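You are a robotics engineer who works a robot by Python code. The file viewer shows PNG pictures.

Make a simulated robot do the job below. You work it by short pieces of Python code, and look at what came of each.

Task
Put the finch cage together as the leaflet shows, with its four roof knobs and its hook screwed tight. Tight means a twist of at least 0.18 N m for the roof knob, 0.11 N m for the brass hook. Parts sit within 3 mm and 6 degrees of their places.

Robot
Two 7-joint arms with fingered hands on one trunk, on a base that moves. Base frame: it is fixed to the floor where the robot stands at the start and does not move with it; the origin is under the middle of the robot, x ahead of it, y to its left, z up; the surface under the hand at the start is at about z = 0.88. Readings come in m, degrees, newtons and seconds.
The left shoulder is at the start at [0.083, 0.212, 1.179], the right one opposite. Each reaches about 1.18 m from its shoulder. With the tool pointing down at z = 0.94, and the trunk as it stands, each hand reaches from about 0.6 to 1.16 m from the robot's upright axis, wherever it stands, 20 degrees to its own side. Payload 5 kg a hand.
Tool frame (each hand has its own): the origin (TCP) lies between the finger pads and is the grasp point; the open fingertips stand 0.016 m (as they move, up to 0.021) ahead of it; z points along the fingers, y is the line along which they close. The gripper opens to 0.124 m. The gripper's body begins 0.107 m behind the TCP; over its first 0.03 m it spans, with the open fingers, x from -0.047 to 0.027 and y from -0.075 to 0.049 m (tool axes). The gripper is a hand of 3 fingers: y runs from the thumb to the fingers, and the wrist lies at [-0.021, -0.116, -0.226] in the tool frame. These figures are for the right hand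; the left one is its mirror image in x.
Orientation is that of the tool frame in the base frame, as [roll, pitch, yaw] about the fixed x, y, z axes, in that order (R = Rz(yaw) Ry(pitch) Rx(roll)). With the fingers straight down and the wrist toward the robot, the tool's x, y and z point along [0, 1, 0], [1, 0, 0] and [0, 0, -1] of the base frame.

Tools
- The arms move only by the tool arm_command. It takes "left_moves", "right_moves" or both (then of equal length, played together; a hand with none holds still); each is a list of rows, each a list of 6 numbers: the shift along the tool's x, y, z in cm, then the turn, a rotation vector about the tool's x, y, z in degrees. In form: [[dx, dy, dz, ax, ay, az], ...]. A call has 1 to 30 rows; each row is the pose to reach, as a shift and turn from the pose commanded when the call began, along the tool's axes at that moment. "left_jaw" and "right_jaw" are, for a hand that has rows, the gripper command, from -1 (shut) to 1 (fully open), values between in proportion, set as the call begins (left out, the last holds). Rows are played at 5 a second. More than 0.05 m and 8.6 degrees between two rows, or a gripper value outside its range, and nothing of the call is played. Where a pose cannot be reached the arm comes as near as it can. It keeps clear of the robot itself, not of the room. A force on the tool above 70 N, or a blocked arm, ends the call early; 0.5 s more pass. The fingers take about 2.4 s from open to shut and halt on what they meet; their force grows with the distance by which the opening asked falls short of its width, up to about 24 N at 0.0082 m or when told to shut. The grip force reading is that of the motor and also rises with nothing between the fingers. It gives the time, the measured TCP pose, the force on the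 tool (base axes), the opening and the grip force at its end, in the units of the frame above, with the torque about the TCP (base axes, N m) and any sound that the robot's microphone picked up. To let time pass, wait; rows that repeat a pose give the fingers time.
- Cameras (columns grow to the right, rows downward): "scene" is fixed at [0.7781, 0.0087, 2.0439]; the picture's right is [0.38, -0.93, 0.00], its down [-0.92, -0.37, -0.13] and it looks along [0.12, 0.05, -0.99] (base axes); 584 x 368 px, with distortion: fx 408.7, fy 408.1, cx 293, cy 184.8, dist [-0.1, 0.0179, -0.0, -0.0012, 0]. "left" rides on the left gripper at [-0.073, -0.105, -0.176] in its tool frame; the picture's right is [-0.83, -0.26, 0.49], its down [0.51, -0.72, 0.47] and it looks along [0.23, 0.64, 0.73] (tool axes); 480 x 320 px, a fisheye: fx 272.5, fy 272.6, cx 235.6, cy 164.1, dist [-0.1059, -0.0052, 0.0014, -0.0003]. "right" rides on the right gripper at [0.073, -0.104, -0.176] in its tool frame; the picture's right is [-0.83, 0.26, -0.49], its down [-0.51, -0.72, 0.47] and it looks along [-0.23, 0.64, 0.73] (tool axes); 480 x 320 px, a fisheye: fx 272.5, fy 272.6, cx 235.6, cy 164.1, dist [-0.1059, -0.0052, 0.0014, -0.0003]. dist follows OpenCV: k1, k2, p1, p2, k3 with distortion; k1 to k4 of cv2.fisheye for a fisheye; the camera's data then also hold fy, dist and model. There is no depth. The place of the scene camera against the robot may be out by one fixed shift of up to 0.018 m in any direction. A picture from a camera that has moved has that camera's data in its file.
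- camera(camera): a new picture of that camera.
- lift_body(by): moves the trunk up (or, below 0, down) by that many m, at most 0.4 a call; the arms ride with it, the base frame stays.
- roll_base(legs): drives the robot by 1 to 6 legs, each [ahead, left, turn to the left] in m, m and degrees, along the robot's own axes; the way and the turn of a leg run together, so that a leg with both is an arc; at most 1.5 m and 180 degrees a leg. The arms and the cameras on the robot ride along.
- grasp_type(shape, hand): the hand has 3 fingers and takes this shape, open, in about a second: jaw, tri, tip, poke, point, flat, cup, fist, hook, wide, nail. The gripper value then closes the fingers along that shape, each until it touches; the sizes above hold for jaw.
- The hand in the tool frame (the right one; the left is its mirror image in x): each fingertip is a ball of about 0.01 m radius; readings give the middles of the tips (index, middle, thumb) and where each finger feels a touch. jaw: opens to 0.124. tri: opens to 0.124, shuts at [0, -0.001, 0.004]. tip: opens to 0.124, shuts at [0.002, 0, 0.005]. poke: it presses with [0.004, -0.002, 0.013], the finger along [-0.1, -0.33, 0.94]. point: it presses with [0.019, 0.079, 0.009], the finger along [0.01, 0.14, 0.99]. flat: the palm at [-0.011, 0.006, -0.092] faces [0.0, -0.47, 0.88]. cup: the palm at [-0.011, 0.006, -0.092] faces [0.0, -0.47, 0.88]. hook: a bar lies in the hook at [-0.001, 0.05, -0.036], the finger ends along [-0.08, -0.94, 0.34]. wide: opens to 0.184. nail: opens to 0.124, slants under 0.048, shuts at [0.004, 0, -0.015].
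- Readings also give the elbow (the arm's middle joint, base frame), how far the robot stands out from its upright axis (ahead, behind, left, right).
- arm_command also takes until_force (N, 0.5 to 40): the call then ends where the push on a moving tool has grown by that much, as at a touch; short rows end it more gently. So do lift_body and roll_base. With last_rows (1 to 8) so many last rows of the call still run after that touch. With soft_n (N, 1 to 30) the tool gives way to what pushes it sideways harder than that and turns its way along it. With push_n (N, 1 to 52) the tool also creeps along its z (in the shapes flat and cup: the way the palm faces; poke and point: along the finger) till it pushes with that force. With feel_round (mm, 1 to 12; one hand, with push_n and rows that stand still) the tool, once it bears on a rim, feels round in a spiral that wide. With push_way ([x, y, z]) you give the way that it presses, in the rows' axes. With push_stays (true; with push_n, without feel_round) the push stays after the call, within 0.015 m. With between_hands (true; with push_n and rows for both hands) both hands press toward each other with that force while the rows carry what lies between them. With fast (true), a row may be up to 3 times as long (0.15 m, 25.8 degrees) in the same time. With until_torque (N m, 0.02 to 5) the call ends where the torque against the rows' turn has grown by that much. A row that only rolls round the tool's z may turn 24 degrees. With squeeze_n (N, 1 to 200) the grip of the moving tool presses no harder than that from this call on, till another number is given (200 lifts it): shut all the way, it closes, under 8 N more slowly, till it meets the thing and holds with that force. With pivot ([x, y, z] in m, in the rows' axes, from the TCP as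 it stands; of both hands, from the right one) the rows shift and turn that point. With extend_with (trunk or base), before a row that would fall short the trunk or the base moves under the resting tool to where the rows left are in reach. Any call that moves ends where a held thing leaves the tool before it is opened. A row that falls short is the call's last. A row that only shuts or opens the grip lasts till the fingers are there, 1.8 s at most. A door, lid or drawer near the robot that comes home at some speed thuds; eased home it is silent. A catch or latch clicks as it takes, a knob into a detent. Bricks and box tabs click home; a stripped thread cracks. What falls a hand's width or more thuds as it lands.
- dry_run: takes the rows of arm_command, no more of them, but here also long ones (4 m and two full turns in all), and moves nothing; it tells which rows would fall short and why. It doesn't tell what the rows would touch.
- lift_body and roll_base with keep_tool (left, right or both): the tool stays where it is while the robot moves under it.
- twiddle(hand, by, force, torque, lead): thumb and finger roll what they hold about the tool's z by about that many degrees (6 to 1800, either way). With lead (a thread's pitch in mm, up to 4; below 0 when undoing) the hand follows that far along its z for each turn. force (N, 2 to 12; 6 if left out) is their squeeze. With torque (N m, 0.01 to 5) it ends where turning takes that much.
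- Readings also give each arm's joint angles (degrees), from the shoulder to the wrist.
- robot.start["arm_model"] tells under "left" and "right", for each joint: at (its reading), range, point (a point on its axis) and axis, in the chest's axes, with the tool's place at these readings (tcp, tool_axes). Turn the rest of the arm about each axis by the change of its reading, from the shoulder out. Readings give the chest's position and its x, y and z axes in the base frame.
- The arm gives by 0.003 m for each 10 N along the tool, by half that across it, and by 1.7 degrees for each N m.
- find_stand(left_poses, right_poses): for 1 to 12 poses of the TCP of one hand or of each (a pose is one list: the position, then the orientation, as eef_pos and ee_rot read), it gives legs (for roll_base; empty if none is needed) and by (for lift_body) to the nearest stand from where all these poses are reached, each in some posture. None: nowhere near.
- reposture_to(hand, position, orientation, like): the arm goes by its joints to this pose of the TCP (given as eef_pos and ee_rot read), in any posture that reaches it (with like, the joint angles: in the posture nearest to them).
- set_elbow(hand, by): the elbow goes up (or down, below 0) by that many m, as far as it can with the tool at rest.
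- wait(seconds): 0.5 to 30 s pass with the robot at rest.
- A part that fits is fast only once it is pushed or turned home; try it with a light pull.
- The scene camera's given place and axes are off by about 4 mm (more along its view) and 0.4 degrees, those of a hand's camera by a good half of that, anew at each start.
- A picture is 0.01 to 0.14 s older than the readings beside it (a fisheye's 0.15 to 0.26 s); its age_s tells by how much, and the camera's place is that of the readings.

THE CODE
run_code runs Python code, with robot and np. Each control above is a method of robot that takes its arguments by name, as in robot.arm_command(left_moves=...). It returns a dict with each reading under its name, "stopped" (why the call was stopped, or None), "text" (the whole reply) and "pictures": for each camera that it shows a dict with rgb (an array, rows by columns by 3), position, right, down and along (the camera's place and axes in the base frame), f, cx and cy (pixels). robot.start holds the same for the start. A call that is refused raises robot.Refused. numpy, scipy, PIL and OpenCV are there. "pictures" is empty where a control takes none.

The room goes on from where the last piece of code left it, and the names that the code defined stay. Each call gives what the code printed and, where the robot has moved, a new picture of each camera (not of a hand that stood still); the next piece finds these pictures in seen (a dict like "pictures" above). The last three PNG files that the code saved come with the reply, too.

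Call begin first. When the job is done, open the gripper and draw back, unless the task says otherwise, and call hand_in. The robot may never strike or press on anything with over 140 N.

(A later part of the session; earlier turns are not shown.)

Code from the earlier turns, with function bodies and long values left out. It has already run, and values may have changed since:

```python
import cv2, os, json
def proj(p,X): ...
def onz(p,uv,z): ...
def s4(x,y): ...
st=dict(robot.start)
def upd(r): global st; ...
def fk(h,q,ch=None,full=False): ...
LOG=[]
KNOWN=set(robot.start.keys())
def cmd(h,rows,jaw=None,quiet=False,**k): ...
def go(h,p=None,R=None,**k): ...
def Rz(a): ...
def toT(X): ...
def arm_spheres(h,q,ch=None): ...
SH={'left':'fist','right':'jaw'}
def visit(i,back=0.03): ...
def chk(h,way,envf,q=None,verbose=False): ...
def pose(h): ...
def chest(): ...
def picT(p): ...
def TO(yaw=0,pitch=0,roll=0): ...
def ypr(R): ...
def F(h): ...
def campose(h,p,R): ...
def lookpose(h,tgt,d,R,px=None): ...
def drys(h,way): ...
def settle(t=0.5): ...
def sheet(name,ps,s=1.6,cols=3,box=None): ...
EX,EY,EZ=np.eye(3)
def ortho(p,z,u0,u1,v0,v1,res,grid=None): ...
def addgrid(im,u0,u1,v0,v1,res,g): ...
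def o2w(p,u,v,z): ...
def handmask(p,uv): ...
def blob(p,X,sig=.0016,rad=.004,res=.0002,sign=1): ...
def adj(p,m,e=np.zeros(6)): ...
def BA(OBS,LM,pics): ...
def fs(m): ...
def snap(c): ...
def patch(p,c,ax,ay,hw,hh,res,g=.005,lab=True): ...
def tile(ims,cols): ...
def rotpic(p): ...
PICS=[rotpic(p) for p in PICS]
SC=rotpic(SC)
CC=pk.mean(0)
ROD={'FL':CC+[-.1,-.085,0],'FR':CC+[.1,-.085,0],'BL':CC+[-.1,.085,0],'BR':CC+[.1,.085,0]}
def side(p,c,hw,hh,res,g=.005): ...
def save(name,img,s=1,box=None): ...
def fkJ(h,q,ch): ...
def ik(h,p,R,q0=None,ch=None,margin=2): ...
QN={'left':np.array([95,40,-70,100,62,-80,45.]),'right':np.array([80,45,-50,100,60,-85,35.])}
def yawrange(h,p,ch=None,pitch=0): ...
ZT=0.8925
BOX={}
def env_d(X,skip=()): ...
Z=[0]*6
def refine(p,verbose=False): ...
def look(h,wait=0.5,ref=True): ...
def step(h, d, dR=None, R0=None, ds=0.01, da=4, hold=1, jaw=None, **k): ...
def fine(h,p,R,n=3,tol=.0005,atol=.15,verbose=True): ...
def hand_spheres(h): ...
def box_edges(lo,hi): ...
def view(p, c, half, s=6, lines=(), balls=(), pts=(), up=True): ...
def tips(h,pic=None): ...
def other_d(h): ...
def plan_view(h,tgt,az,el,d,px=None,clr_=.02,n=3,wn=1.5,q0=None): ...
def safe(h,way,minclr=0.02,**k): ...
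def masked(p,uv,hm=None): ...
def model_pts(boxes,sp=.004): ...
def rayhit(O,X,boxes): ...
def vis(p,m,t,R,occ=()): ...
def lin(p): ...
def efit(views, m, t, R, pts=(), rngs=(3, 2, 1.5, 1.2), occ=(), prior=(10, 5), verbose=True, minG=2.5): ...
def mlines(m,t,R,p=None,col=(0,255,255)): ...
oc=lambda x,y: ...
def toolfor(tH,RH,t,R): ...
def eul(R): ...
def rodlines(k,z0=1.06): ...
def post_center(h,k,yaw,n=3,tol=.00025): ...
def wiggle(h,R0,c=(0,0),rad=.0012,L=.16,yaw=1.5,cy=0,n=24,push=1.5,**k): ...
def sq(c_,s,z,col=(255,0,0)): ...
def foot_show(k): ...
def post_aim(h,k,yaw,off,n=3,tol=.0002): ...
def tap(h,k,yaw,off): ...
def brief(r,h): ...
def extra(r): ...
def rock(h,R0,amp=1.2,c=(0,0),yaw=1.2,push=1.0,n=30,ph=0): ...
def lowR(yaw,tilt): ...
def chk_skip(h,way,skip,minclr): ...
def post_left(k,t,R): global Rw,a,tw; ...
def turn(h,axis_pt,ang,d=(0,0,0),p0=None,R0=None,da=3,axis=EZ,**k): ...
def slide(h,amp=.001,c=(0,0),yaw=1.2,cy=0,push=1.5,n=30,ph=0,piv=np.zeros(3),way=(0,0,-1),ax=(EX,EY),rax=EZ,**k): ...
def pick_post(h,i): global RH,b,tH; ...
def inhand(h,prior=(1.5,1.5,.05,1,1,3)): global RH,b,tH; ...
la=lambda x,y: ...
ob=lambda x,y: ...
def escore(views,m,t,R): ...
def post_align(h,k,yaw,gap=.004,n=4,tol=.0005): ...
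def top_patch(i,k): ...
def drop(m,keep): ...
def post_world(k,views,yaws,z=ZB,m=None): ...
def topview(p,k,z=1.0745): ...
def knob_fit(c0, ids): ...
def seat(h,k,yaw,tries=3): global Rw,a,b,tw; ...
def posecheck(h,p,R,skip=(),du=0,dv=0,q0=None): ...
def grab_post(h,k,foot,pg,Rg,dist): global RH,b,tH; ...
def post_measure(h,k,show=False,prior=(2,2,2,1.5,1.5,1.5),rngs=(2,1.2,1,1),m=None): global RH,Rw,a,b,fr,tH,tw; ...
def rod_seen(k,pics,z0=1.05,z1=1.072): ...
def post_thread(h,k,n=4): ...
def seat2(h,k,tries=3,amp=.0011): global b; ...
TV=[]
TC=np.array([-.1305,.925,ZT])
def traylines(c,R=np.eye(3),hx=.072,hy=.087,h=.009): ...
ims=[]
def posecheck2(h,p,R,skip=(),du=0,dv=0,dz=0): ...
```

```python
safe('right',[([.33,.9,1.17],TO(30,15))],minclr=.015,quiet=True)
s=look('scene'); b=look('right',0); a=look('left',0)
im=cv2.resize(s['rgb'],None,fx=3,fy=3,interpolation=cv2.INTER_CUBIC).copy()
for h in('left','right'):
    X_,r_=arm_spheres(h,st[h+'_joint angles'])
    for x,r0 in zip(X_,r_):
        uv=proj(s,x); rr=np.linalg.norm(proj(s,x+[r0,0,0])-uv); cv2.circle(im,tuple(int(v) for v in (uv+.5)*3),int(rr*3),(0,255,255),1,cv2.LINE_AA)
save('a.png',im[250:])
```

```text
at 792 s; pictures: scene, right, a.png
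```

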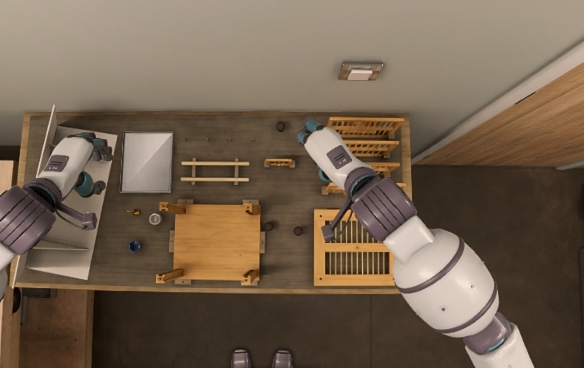

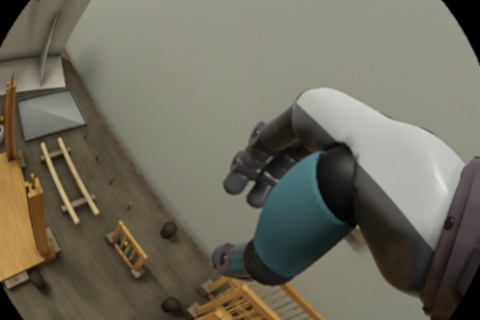

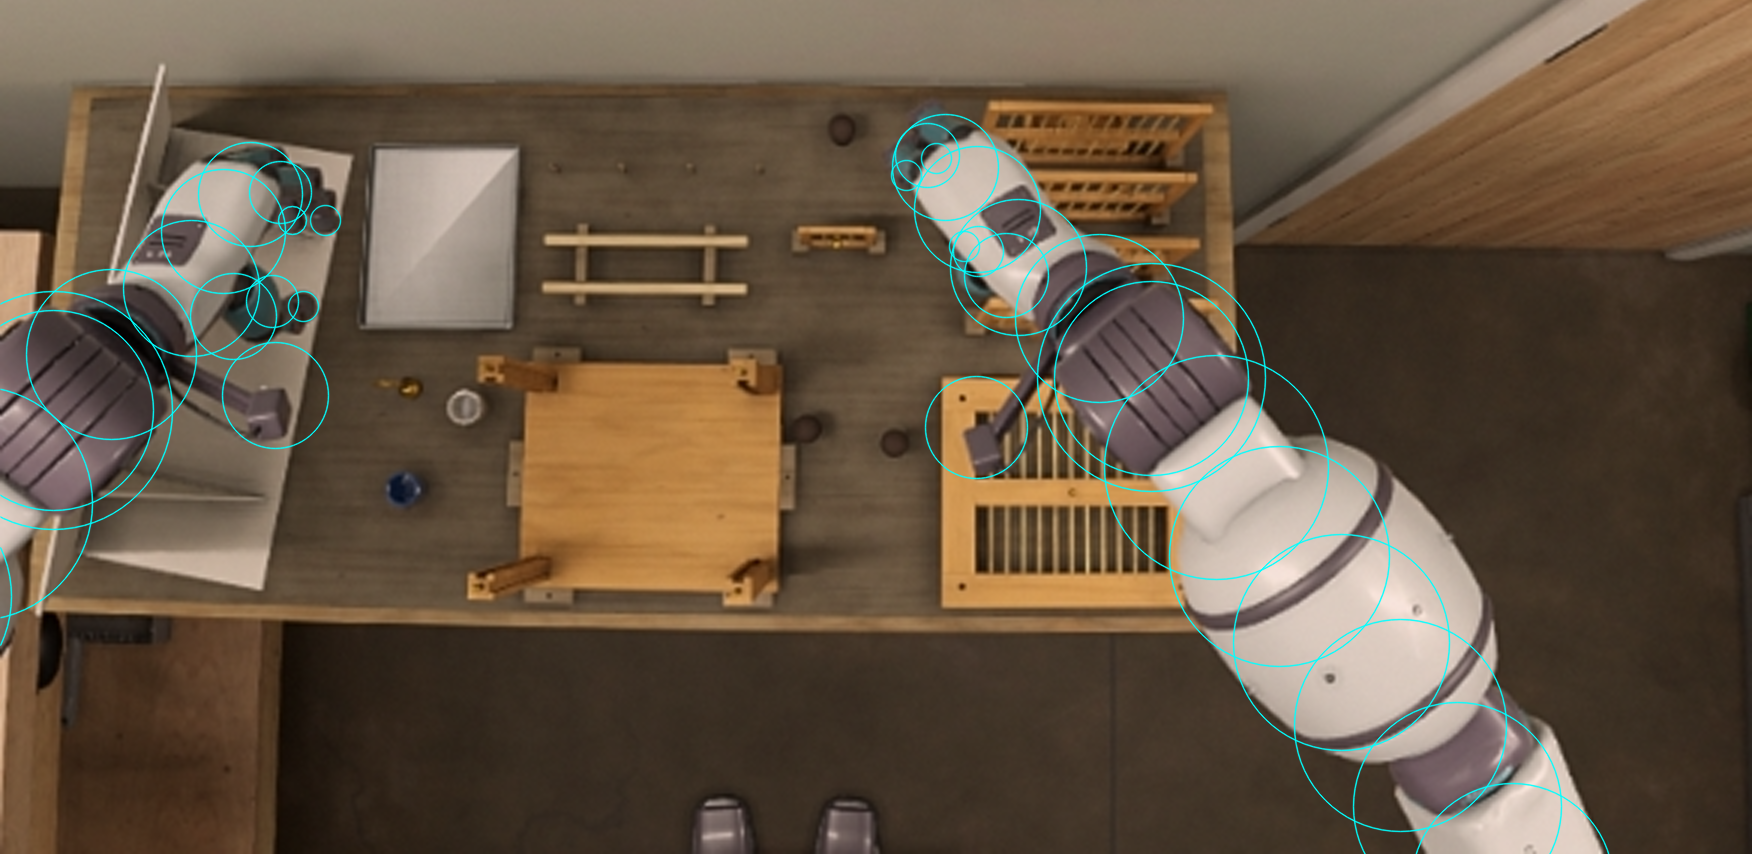

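```python
def hand_spheres(h,w=None):
    w=(st[h+'_gripper_width'] if w is None else w)/2; T=np.array(st[h+'_fingertips'],float)
    s=[([0,w*.6+.03,-.035],.024),([0,-w*.7-.022,-.04],.018),([-.003,.03,-.08],.034),([-.004,.0,-.11],.036),([-.01,-.04,-.14],.036),([0,-.05,-.09],.028),([-.021,-.075,-.17],.038),([-.021,-.116,-.226],.058),([.076,-.112,-.185],.022)]
    C=np.array([a_ for a_,b_ in s],float); 
    if h=='left': C[:,0]*=-1
    return np.r_[T,C],np.r_[[.011]*3,[b_ for a_,b_ in s]]
FA=[(.06,.05),(.09,.058),(.125,.078),(.16,.087),(.2,.086),(.24,.068),(.3,.052)]
def arm_spheres(h,q,ch=None):
    p,R,J=fk(h,q,ch,True); C,r=hand_spheres(h); d=J[4]-J[5]; d/=np.linalg.norm(d)
    A=np.r_[[J[5]+s*d for s,_ in FA],np.linspace(J[4],J[3],3)[1:],np.linspace(J[3],J[1],6)[1:]]
    return np.r_[C@R.T+p,A],np.r_[r,[x for _,x in FA],[.06,.07],np.full(5,.07)]
for k in ROD:
    BOX['rod'+k]=(ROD[k]+[-.002,-.002,0],ROD[k]+[.002,.002,.188]); BOX['post'+k]=(ROD[k]+[-.01,-.01,0],ROD[k]+[.01,.01,.167])
BOX['door']=([.205,.905,ZT],[.3,.935,.965])
im=cv2.resize(s['rgb'],None,fx=2,fy=2,interpolation=cv2.INTER_CUBIC).copy()
X_,r_=arm_spheres('right',st['right_joint angles'])
for x,r0 in zip(X_,r_):
    uv=proj(s,x); rr=np.linalg.norm(proj(s,x+[r0,0,0])-uv); cv2.circle(im,tuple(int(v) for v in (uv+.5)*2),int(rr*2),(0,255,255),1,cv2.LINE_AA)
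save('a.png',im[200:,550:])
for du,dv in((0,0),(.1,.04),(-.08,.05),(-.15,.05)):
    for h in('left','right'):
        posecheck2(h,[-.131,.925,.905],TO(90),(),du,dv); posecheck2(h,[CC[0],CC[1],.917],TO(0),(),du,dv)
```

```text
left [-0.131  0.925  0.905] [90.  0.  0.] 0 0 [  80.   22.  -73.   54.   36. -103.  119.] e0 clr -0.003@14 [  99.   20. -119.   54.   75.  -86.  130.] e0 clr 0.023@3
left [0.078 0.702 0.917] [-0.  0.  0.] 0 0 [ 74.  41. -83. 114.  29. -78.  77.] e0 clr 0.013@11 [ 104.   36. -120.  114.   37.  -63.  100.] e0 clr 0.013@11
right [-0.131  0.925  0.905] [90.  0.  0.] 0 0 [ 85. -21. -59.   5.  88. -63. -77.] e46 clr -0.010@11 [ 86. -19. -78.   8. 108. -60. -76.] e38 clr -0.010@11
right [0.078 0.702 0.917] [-0.  0.  0.] 0 0 [ 64.  23. -71. 107.  21. -90.  72.] e0 clr -0.002@14 [  92.   24. -104.  107.   36.  -76.   96.] e0 clr 0.013@11
left [-0.131  0.925  0.905] [90.  0.  0.] 0.1 0.04 [  78.   34.  -73.   65.   38. -102.  118.] e0 clr -0.004@14 [ 101.   31. -120.   65.   72.  -84.  130.] e0 clr 0.023@3
left [0.078 0.702 0.917] [-0.  0.  0.] 0.1 0.04 [ 70.  55. -81. 122.  29. -72.  74.] e0 clr 0.013@11 [ 105.   50. -123.  122.   32.  -60.   96.] e0 clr 0.013@11
right [-0.131  0.925  0.905] [90.  0.  0.] 0.1 0.04 [ 86. -21. -90.  17. 114. -49. -66.] e25 clr -0.007@11 [ 85. -21. -77.   4. 104. -58. -72.] e100 clr -0.031@15
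right [0.078 0.702 0.917] [-0.  0.  0.] 0.1 0.04 [ 65.  13. -76. 104.  18. -95.  78.] e0 clr -0.013@14 [  92.   12. -105.  104.   38.  -82.  102.] e0 clr 0.013@11
left [-0.131  0.925  0.905] [90.  0.  0.] -0.08 0.05 [  77.   21.  -73.   66.   37. -111.  127.] e0 clr -0.023@20 [ 101.   19. -118.   66.   76.  -91.  141.] e0 clr 0.023@3
left [0.078 0.702 0.917] [-0.  0.  0.] -0.08 0.05 [ 74.  33. -86. 118.  26. -86.  84.] e0 clr -0.002@19 [ 104.   27. -120.  118.   37.  -71.  109.] e0 clr 0.013@11
right [-0.131  0.925  0.905] [90.  0.  0.] -0.08 0.05 [ 78.  -3. -63.  38.  85. -66. -61.] e0 clr 0.002@16 [ 84.  -1. -83.  38. 106. -59. -62.] e0 clr 0.011@16
right [0.078 0.702 0.917] [-0.  0.  0.] -0.08 0.05 [ 59.  33. -69. 119.  20. -90.  72.] e0 clr -0.002@14 [  91.   35. -105.  119.   32.  -77.   97.] e0 clr 0.013@11
left [-0.131  0.925  0.905] [90.  0.  0.] -0.15 0.05 [  78.   14.  -73.   62.   37. -112.  130.] e0 clr -0.045@20 [ 100.   12. -118.   62.   77.  -93.  142.] e0 clr 0.023@3
left [0.078 0.702 0.917] [-0.  0.  0.] -0.15 0.05 [ 75.  25. -88. 113.  27. -89.  87.] e0 clr -0.026@19 [ 103.   19. -119.  113.   40.  -73.  112.] e0 clr 0.013@11
right [-0.131  0.925  0.905] [90.  0.  0.] -0.15 0.05 [ 76.   5. -62.  47.  86. -68. -61.] e0 clr -0.001@16 [ 84.   7. -84.  47. 107. -59. -62.] e0 clr 0.010@16
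right [0.078 0.702 0.917] [-0.  0.  0.] -0.15 0.05 [ 57.  42. -66. 122.  22. -85.  69.] e0 clr 0.007@14 [  90.   44. -105.  122.   31.  -73.   93.] e0 clr 0.013@11
at 792 s; pictures: a.png
```

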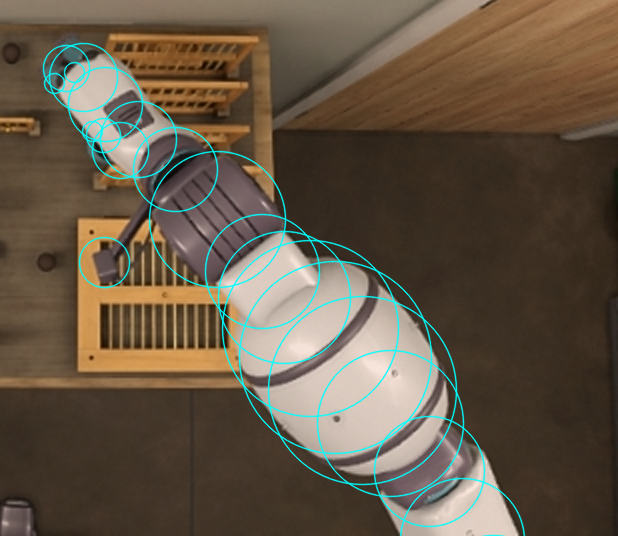

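```python
safe('right',[([.35,.72,1.22],TO(30,15))],minclr=.015,quiet=True)
r=upd(robot.grasp_type(shape='wide',hand='left')); SH['left']='wide'
for j in(.58,.72):
    cmd('left',[Z]*5,j,quiet=True); print(j,st['left_gripper_width'],st['left_fingertips'])
TC=np.array([-.1308,.9253,ZT])
r=safe('left',[([-.11,.9,1.16],TO(45)),([-.1308,.92,1.10],TO(90.3))],minclr=.015); print(toT(st['left_elbow']))
r=upd(robot.set_elbow(hand='left',by=0.1)); print(r['stopped'],extra(r),st['left_joint angles'],toT(st['left_elbow']))
print(chk('left',[(np.array([-.1308,.92,.93]),TO(90.3))],env_d))
```

```text
0.58 0.1467 [[-0.0081, 0.0813, -0.0033], [0.0148, 0.0817, -0.0009], [0.0003, -0.0834, -0.0042]]
0.72 0.1587 [[-0.0086, 0.0891, -0.0083], [0.0148, 0.0874, -0.007], [0.0001, -0.0885, -0.0075]]
t=802.8 stop=None l p=[-0.1302  0.9197  1.1004] ypr=[90.28  0.2  -0.2 ] F=[ 0.3 -0.2  0.3] T=[-0.03  0.02  0.01] w=0.1587 g=0.1 
   clr plan (np.float64(0.039), 3) now (np.float64(0.04), 3) q [106.6, 26.7, -103.0, 64.5, 68.4, -104.1, 125.4]
[-0.2497  0.5245  1.3849]
None  [121.4, 19.2, -135.0, 64.6, 94.0, -87.6, 127.9] [-0.1972  0.529   1.4831]
((np.float64(0.01), 2), np.float64(0.0), array([ 108.,   16., -137.,   58.,   91.,  -79.,  132.]))
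at 804 s; pictures: scene, right, left
```

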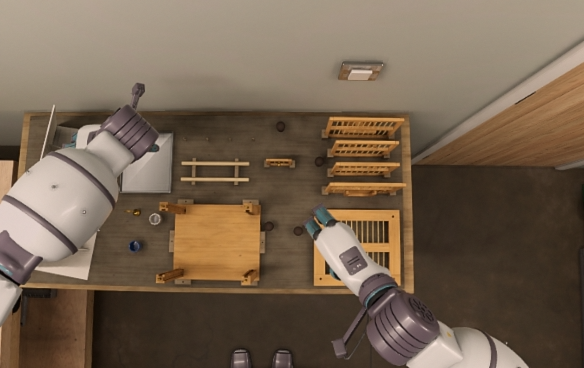

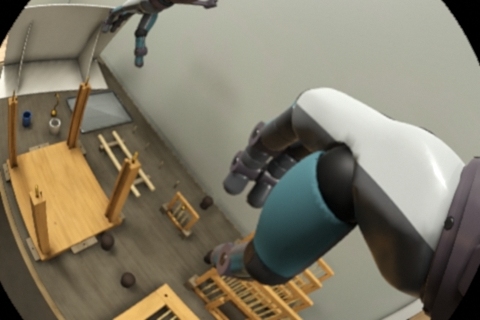

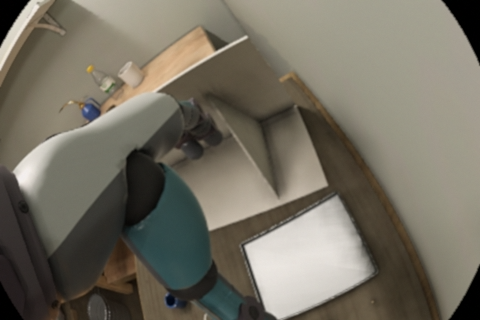

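```python
def armclr(h,skip=()):
    X_,r_=arm_spheres(h,st[h+'_joint angles']); d=env_d(X_,skip=skip)-r_; d[:3]=1; return d.min().round(3),int(d.argmin())
for z in(1.0,.95,.925):
    r=go('left',[-.1308,.92,z],TO(90.3),ds=.005,until_force=3,quiet=True); print(armclr('left'),st['left_joint angles'],toT(st['left_elbow']))
    if r['stopped'] or armclr('left')[0]<.012: break
a=fine('left',[-.1308,.92,.925],TO(90.3),n=2); b=look('right',0)
TL_=traylines(TC,Rz(.35),.0727,.0878,.008)
save('a.png',tile([view(a,TC+[0,0,.02],(.12,.08),3.5,TL_,tips('left',a)),view(b,TC+[0,0,.04],(.14,.1),9,TL_,tips('left',a))],2))
```

```text
(np.float64(0.053), 11) [109.5, 21.5, -125.1, 61.8, 82.9, -88.2, 130.3] [-0.2116  0.5359  1.3944]
(np.float64(0.05), 11) [103.3, 20.9, -121.2, 58.1, 78.3, -87.8, 130.5] [-0.2069  0.5405  1.353 ]
(np.float64(0.032), 4) [101.9, 20.1, -122.2, 56.9, 78.3, -86.0, 130.7] [-0.1963  0.5443  1.3385]
fine left pic301 it2 err [-0.18  0.08  0.18] [ 0.14 -0.04 -0.21] lm 0
at 816 s; pictures: scene, left, a.png
```

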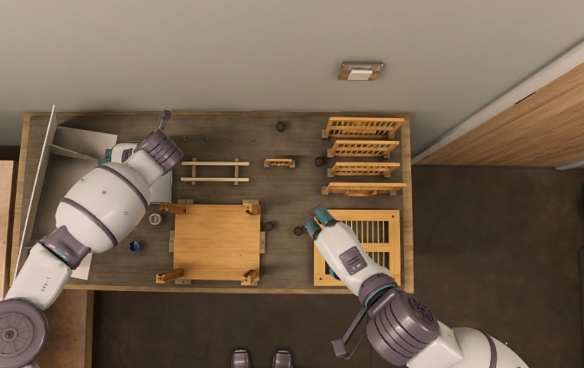

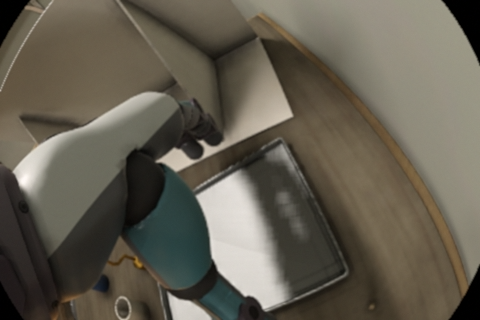

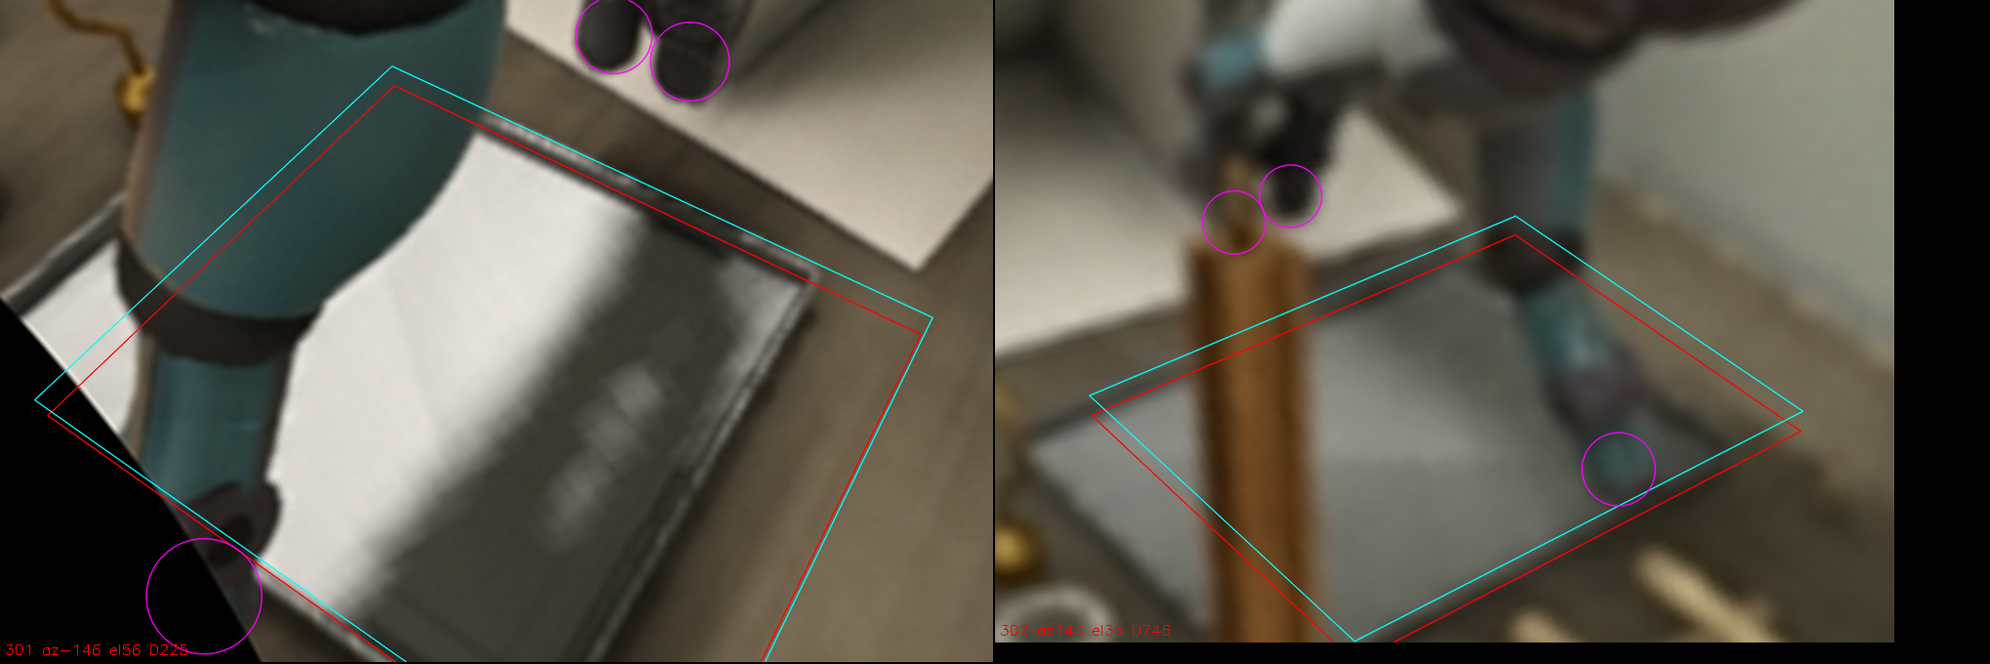

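```python
s2=look('scene',0)
print([(p_['id'],p_['cam'],p_['t']) for p_ in PICS[293:]])
ims=[view(p_,TC,(.13,.13),4*np.linalg.norm(TC-p_['position'])/.4*272/p_['f'],TL_) for p_ in(PICS[296],PICS[298],PICS[299],PICS[300],s2)]
save('a.png',tile(ims,3)); print(LOG[-6][:1500])
```

```text
[(293, 'left', 783.7), (294, 'left', 785.4), (295, 'left', 788.1), (296, 'scene', 792.0), (297, 'right', 792.0), (298, 'left', 792.0), (299, 'left', 814.1), (300, 'left', 815.0), (301, 'left', 816.0), (302, 'right', 816.0), (303, 'scene', 816.0)]
time: 802.8
left_eef_pos: [0.8102, 0.4543, 1.1004]
left_ee_rot: [179.8, 0.2, -158.5]
left_wrist_force: [-0.1, -0.4, 0.3]
left_ft_torque: [0.01, 0.04, 0.01]
left_gripper_width: 0.1587
left_grip_force: 0.1
left_shape: wide
left_fingertips: [[-0.0086, 0.0891, -0.0083], [0.0143, 0.0889, -0.0068], [0.0001, -0.0885, -0.0075]]
left_joint angles: [106.6, 26.7, -103.0, 64.5, 68.4, -104.1, 125.4]
left_elbow: [0.3986, 0.4226, 1.3849]
right_eef_pos: [0.7982, -0.0645, 1.2212]
right_ee_rot: [165.3, 0.3, 141.1]
right_wrist_force: [-0.7, -0.3, 1.0]
right_ft_torque: [-0.02, 0.02, 0.03]
right_gripper_width: 0.0416
right_grip_force: 0.0
right_shape: tri
right_fingertips: [[0.0126, 0.0323, 0.0054], [-0.0123, 0.0322, 0.0048], [0.0003, -0.0335, 0.0038]]
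right_joint angles: [90.6, 66.4, -69.5, 122.1, 66.9, -54.5, 30.8]
right_elbow: [0.5674, -0.6226, 1.3275]
left joints allow a turn about the tool's z of: [200.0, -50.0]
trunk travel left (down, up): [-0.54, 0.024]
robot x, y, heading: [0.1102, -0.1217, 21.2]
stands out: [0.95, 0.26, 0.485, 0.724]
chest position: [0.1138, -0.1162, 1.3615]
chest axes: [[0.9107, 0.3549, -0.2112], [-0.363, 0.9318, 0.0001], [0.1968, 0.0765, 0.9774]]
at 816 s; pictures: a.png
```

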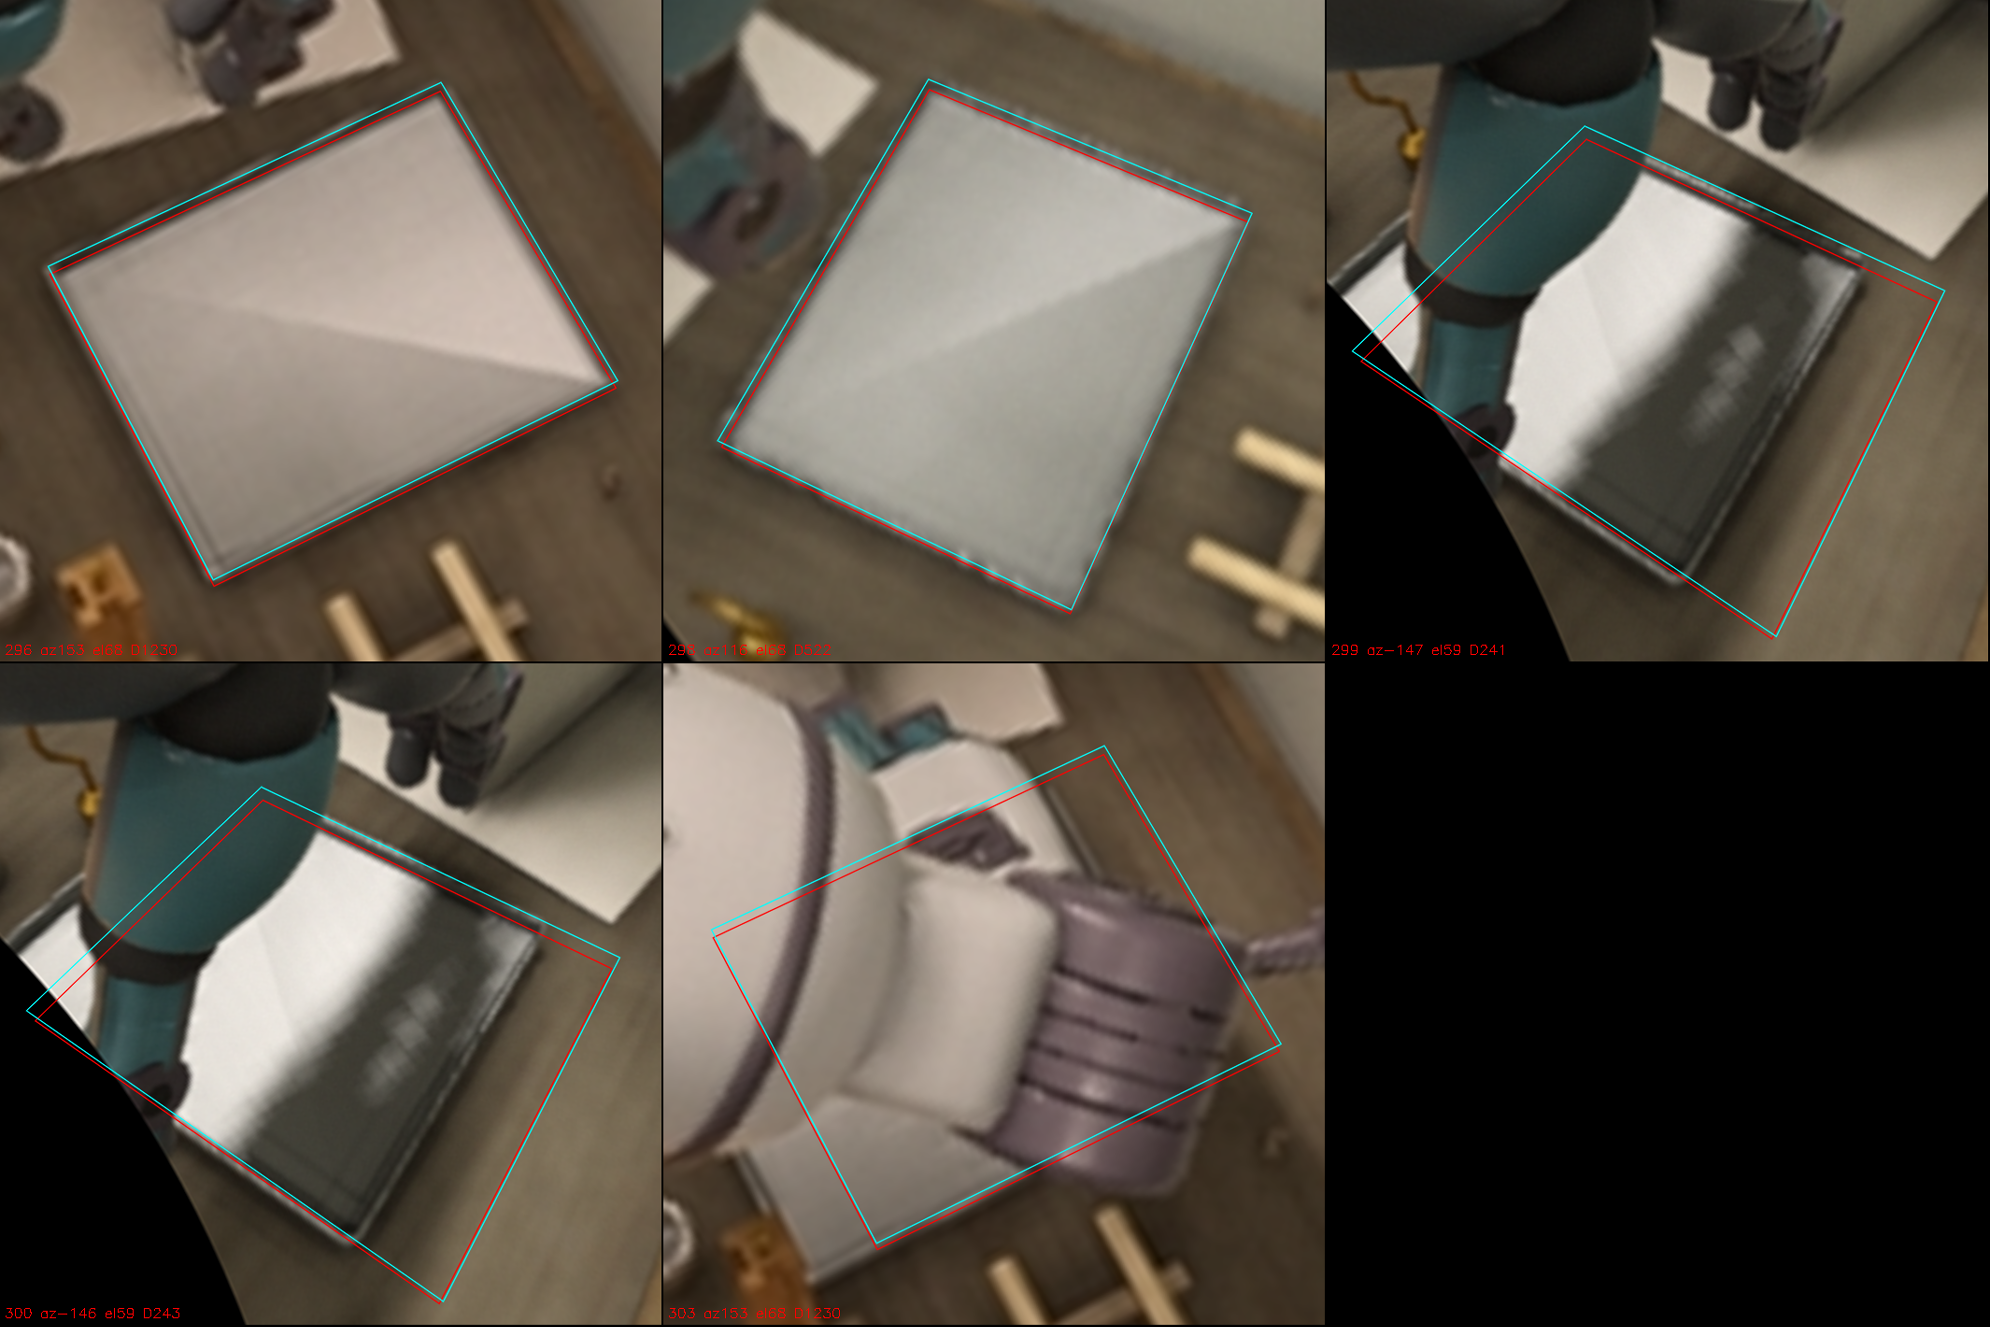

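```python
for t in LOG[-5:]:
    print([l for l in t.split('\n') if l.startswith(('time','left_eef','left_ee_','left_wrist','left_ft','left_touch','chest pos','sound','robot x','stopped')) or l.split(':')[0] not in KNOWN])
save('a.png',tile([patch(PICS[301],[-.13,.9,.9005],EX,EY,.1,.13,.00027,.01),patch(s2,[-.13,.85,.9005],EX,EY,.1,.13,.00027,.01),patch(PICS[296],[-.13,.85,.9005],EX,EY,.1,.13,.00027,.01)],3))
```

```text
['time: 809.0', 'left_eef_pos: [0.8098, 0.4541, 1.0008]', 'left_ee_rot: [-179.7, 0.1, -158.6]', 'left_wrist_force: [0.5, 1.4, -0.7]', 'left_ft_torque: [0.0, 0.07, 0.04]', "left joints allow a turn about the tool's z of: [110.0, -50.0]", 'robot x, y, heading: [0.1102, -0.1217, 21.2]', 'chest position: [0.1135, -0.116, 1.3615]']
['time: 811.7', 'left_eef_pos: [0.8101, 0.4566, 0.9497]', 'left_ee_rot: [179.9, 0.0, -158.2]', 'left_wrist_force: [-0.5, 0.7, -0.4]', 'left_ft_torque: [-0.01, 0.02, 0.0]', "left joints allow a turn about the tool's z of: [100.0, -40.0]", 'robot x, y, heading: [0.1101, -0.1217, 21.2]', 'chest position: [0.1131, -0.1154, 1.364]']
['time: 813.6', 'left_eef_pos: [0.8096, 0.4536, 0.9231]', 'left_ee_rot: [-179.9, -0.2, -158.9]', 'left_wrist_force: [0.3, 0.1, 0.3]', 'left_ft_torque: [0.02, 0.02, -0.03]', "left joints allow a turn about the tool's z of: [100.0, -40.0]", 'robot x, y, heading: [0.1101, -0.1217, 21.2]', 'chest position: [0.1129, -0.1158, 1.3632]']
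['time: 814.5', 'left_eef_pos: [0.8098, 0.4553, 0.926]', 'left_ee_rot: [179.9, -0.1, -158.2]', 'left_wrist_force: [0.1, 0.3, 0.0]', 'left_ft_torque: [-0.01, 0.03, -0.01]', "left joints allow a turn about the tool's z of: [100.0, -40.0]", 'robot x, y, heading: [0.1101, -0.1217, 21.2]', 'chest position: [0.1127, -0.1157, 1.3633]']
['time: 815.5', 'left_eef_pos: [0.8104, 0.4544, 0.9247]', 'left_ee_rot: [179.9, -0.1, -158.2]', 'left_wrist_force: [0.0, -0.4, -0.1]', 'left_ft_torque: [0.0, -0.01, 0.04]', "left joints allow a turn about the tool's z of: [100.0, -40.0]", 'robot x, y, heading: [0.1101, -0.1217, 21.2]', 'chest position: [0.1129, -0.1157, 1.3632]']
at 816 s; pictures: a.png
```

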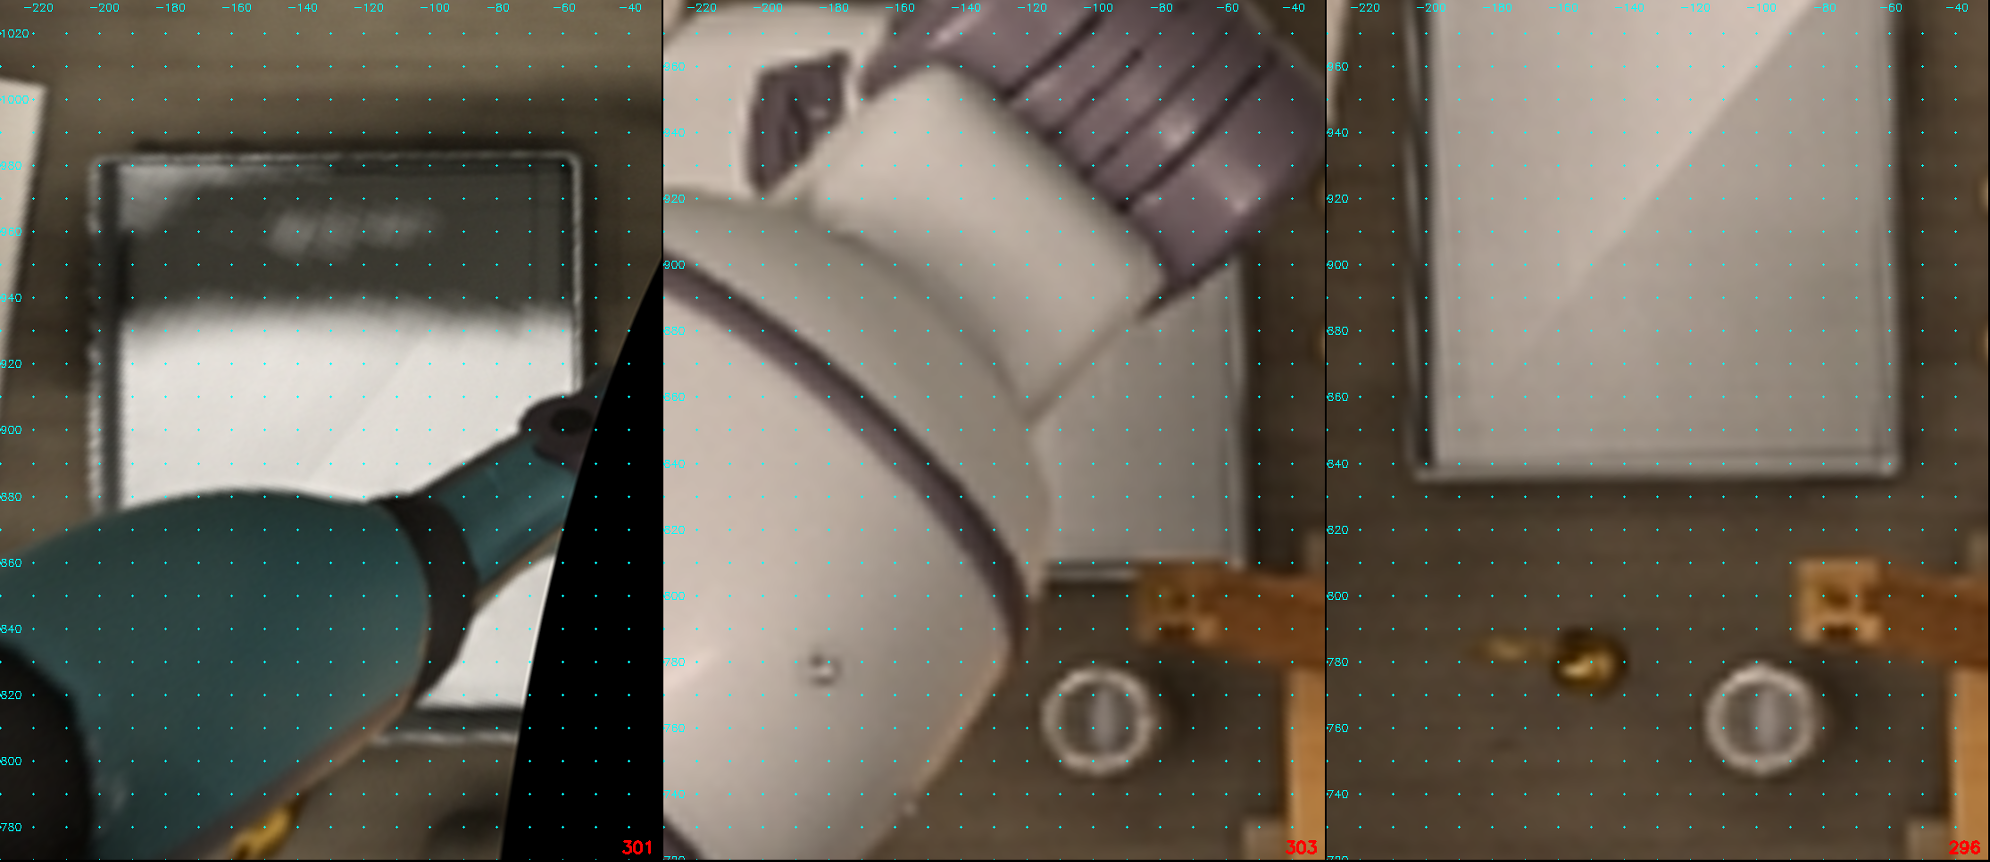

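```python
TC=np.array([-.1290,.8950,ZT]); Rg=TO(90.7); pg=np.array([-.1292,.893,.925])
q=ik('left',pg-[0,0,.025],Rg)[0]; X_,r_=arm_spheres('left',q); print(q.round(),(env_d(X_)-r_).round(3))
r=step('left',[0,0,.01],quiet=True); go('left',pg+[0,0,.01],Rg,ds=.005,quiet=True,until_force=3)
a=fine('left',pg,Rg,n=2); print(armclr('left'))
TL_=traylines(TC,Rz(.7),.0727,.0878,.008)
save('a.png',view(a,TC+[0,0,.02],(.13,.1),3.5,TL_,tips('left',a)))
```

```text
[ 101.   22. -123.   62.   77.  -86.  135.] [ 0.004  0.003 -0.     0.018  0.011  0.053  0.066  0.067  0.058  0.041  0.033  0.078  0.027  0.029  0.03   0.047  0.082  0.113  0.125  0.127  0.135
  0.19   0.264  0.347  0.435  0.525]
fine left pic306 it2 err [0.26 0.36 0.1 ] [ 0.05 -0.11  0.21] lm 0
(np.float64(0.031), 4)
at 821 s; pictures: scene, left, a.png
```

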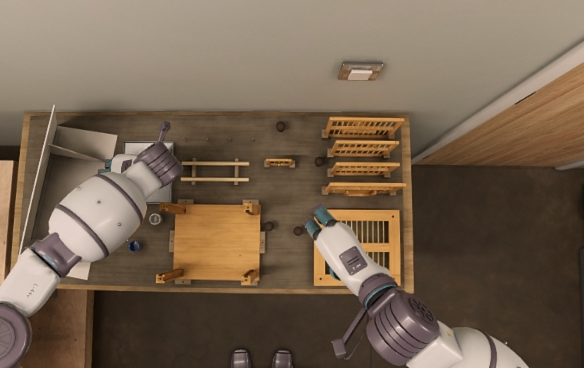

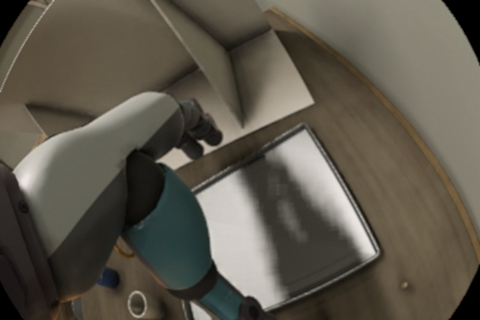

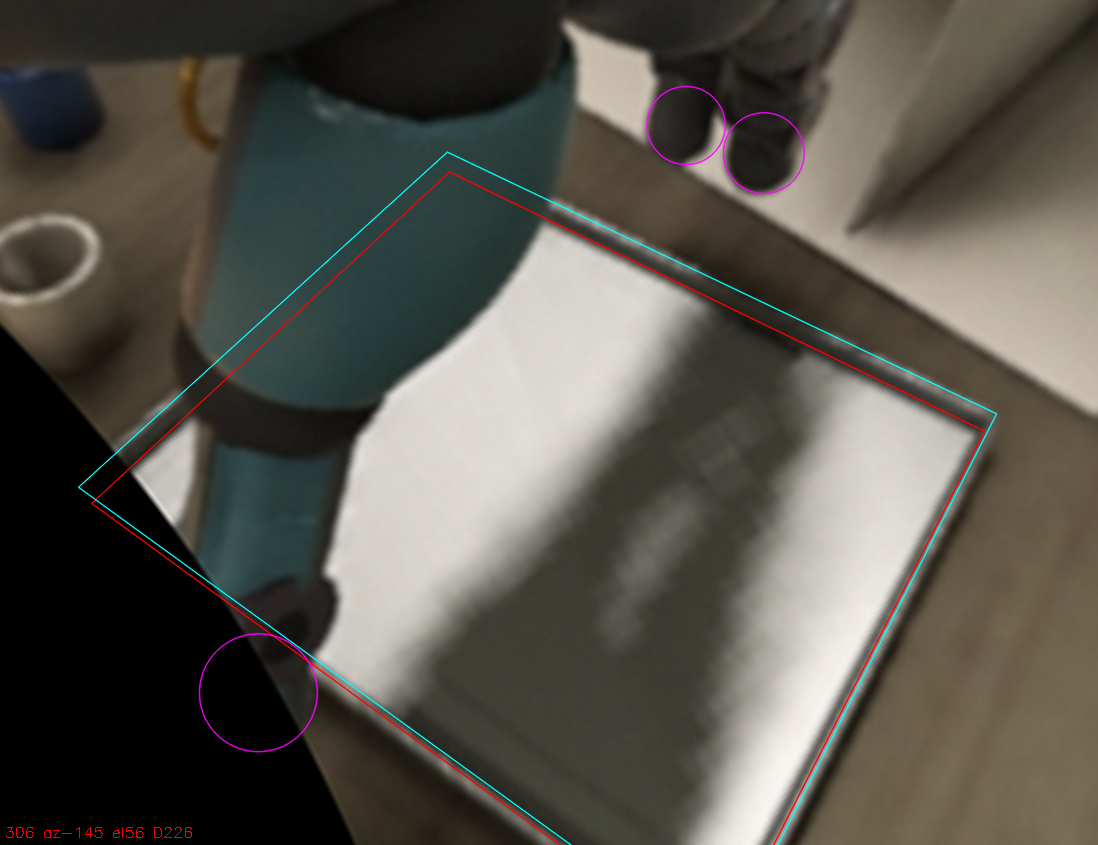

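```python
r=step('left',[.0005,0,-.022],ds=.004,until_force=2.5,quiet=True)
if not r['stopped']: r=step('left',[0,0,-.012],ds=.001,until_force=2.0)
a=look('left'); print(a['p'],st['left_fingertips'],st.get('left_touch'),armclr('left'))
save('a.png',view(a,TC+[0,0,.02],(.13,.1),3.5,TL_,tips('left',a)))
```

```text
t=825.9 stop=TOUCH row 10  l p=[-0.1291  0.8935  0.8961] ypr=[90.48  0.3   0.1 ] F=[0.5 0.5 1.3] T=[-0.01  0.16 -0.04] w=0.1583 g=0.0 left_touch: [-, [0.0122, 0.0935, 0.0053], -]
[-0.1292  0.8933  0.8957] [[-0.0086, 0.0891, -0.0083], [0.015, 0.0891, -0.0061], [0.0001, -0.0885, -0.0075]] [None, [0.0121, 0.0925, 0.0046], None] (np.float64(0.007), 4)
at 826 s; pictures: scene, left, a.png
```

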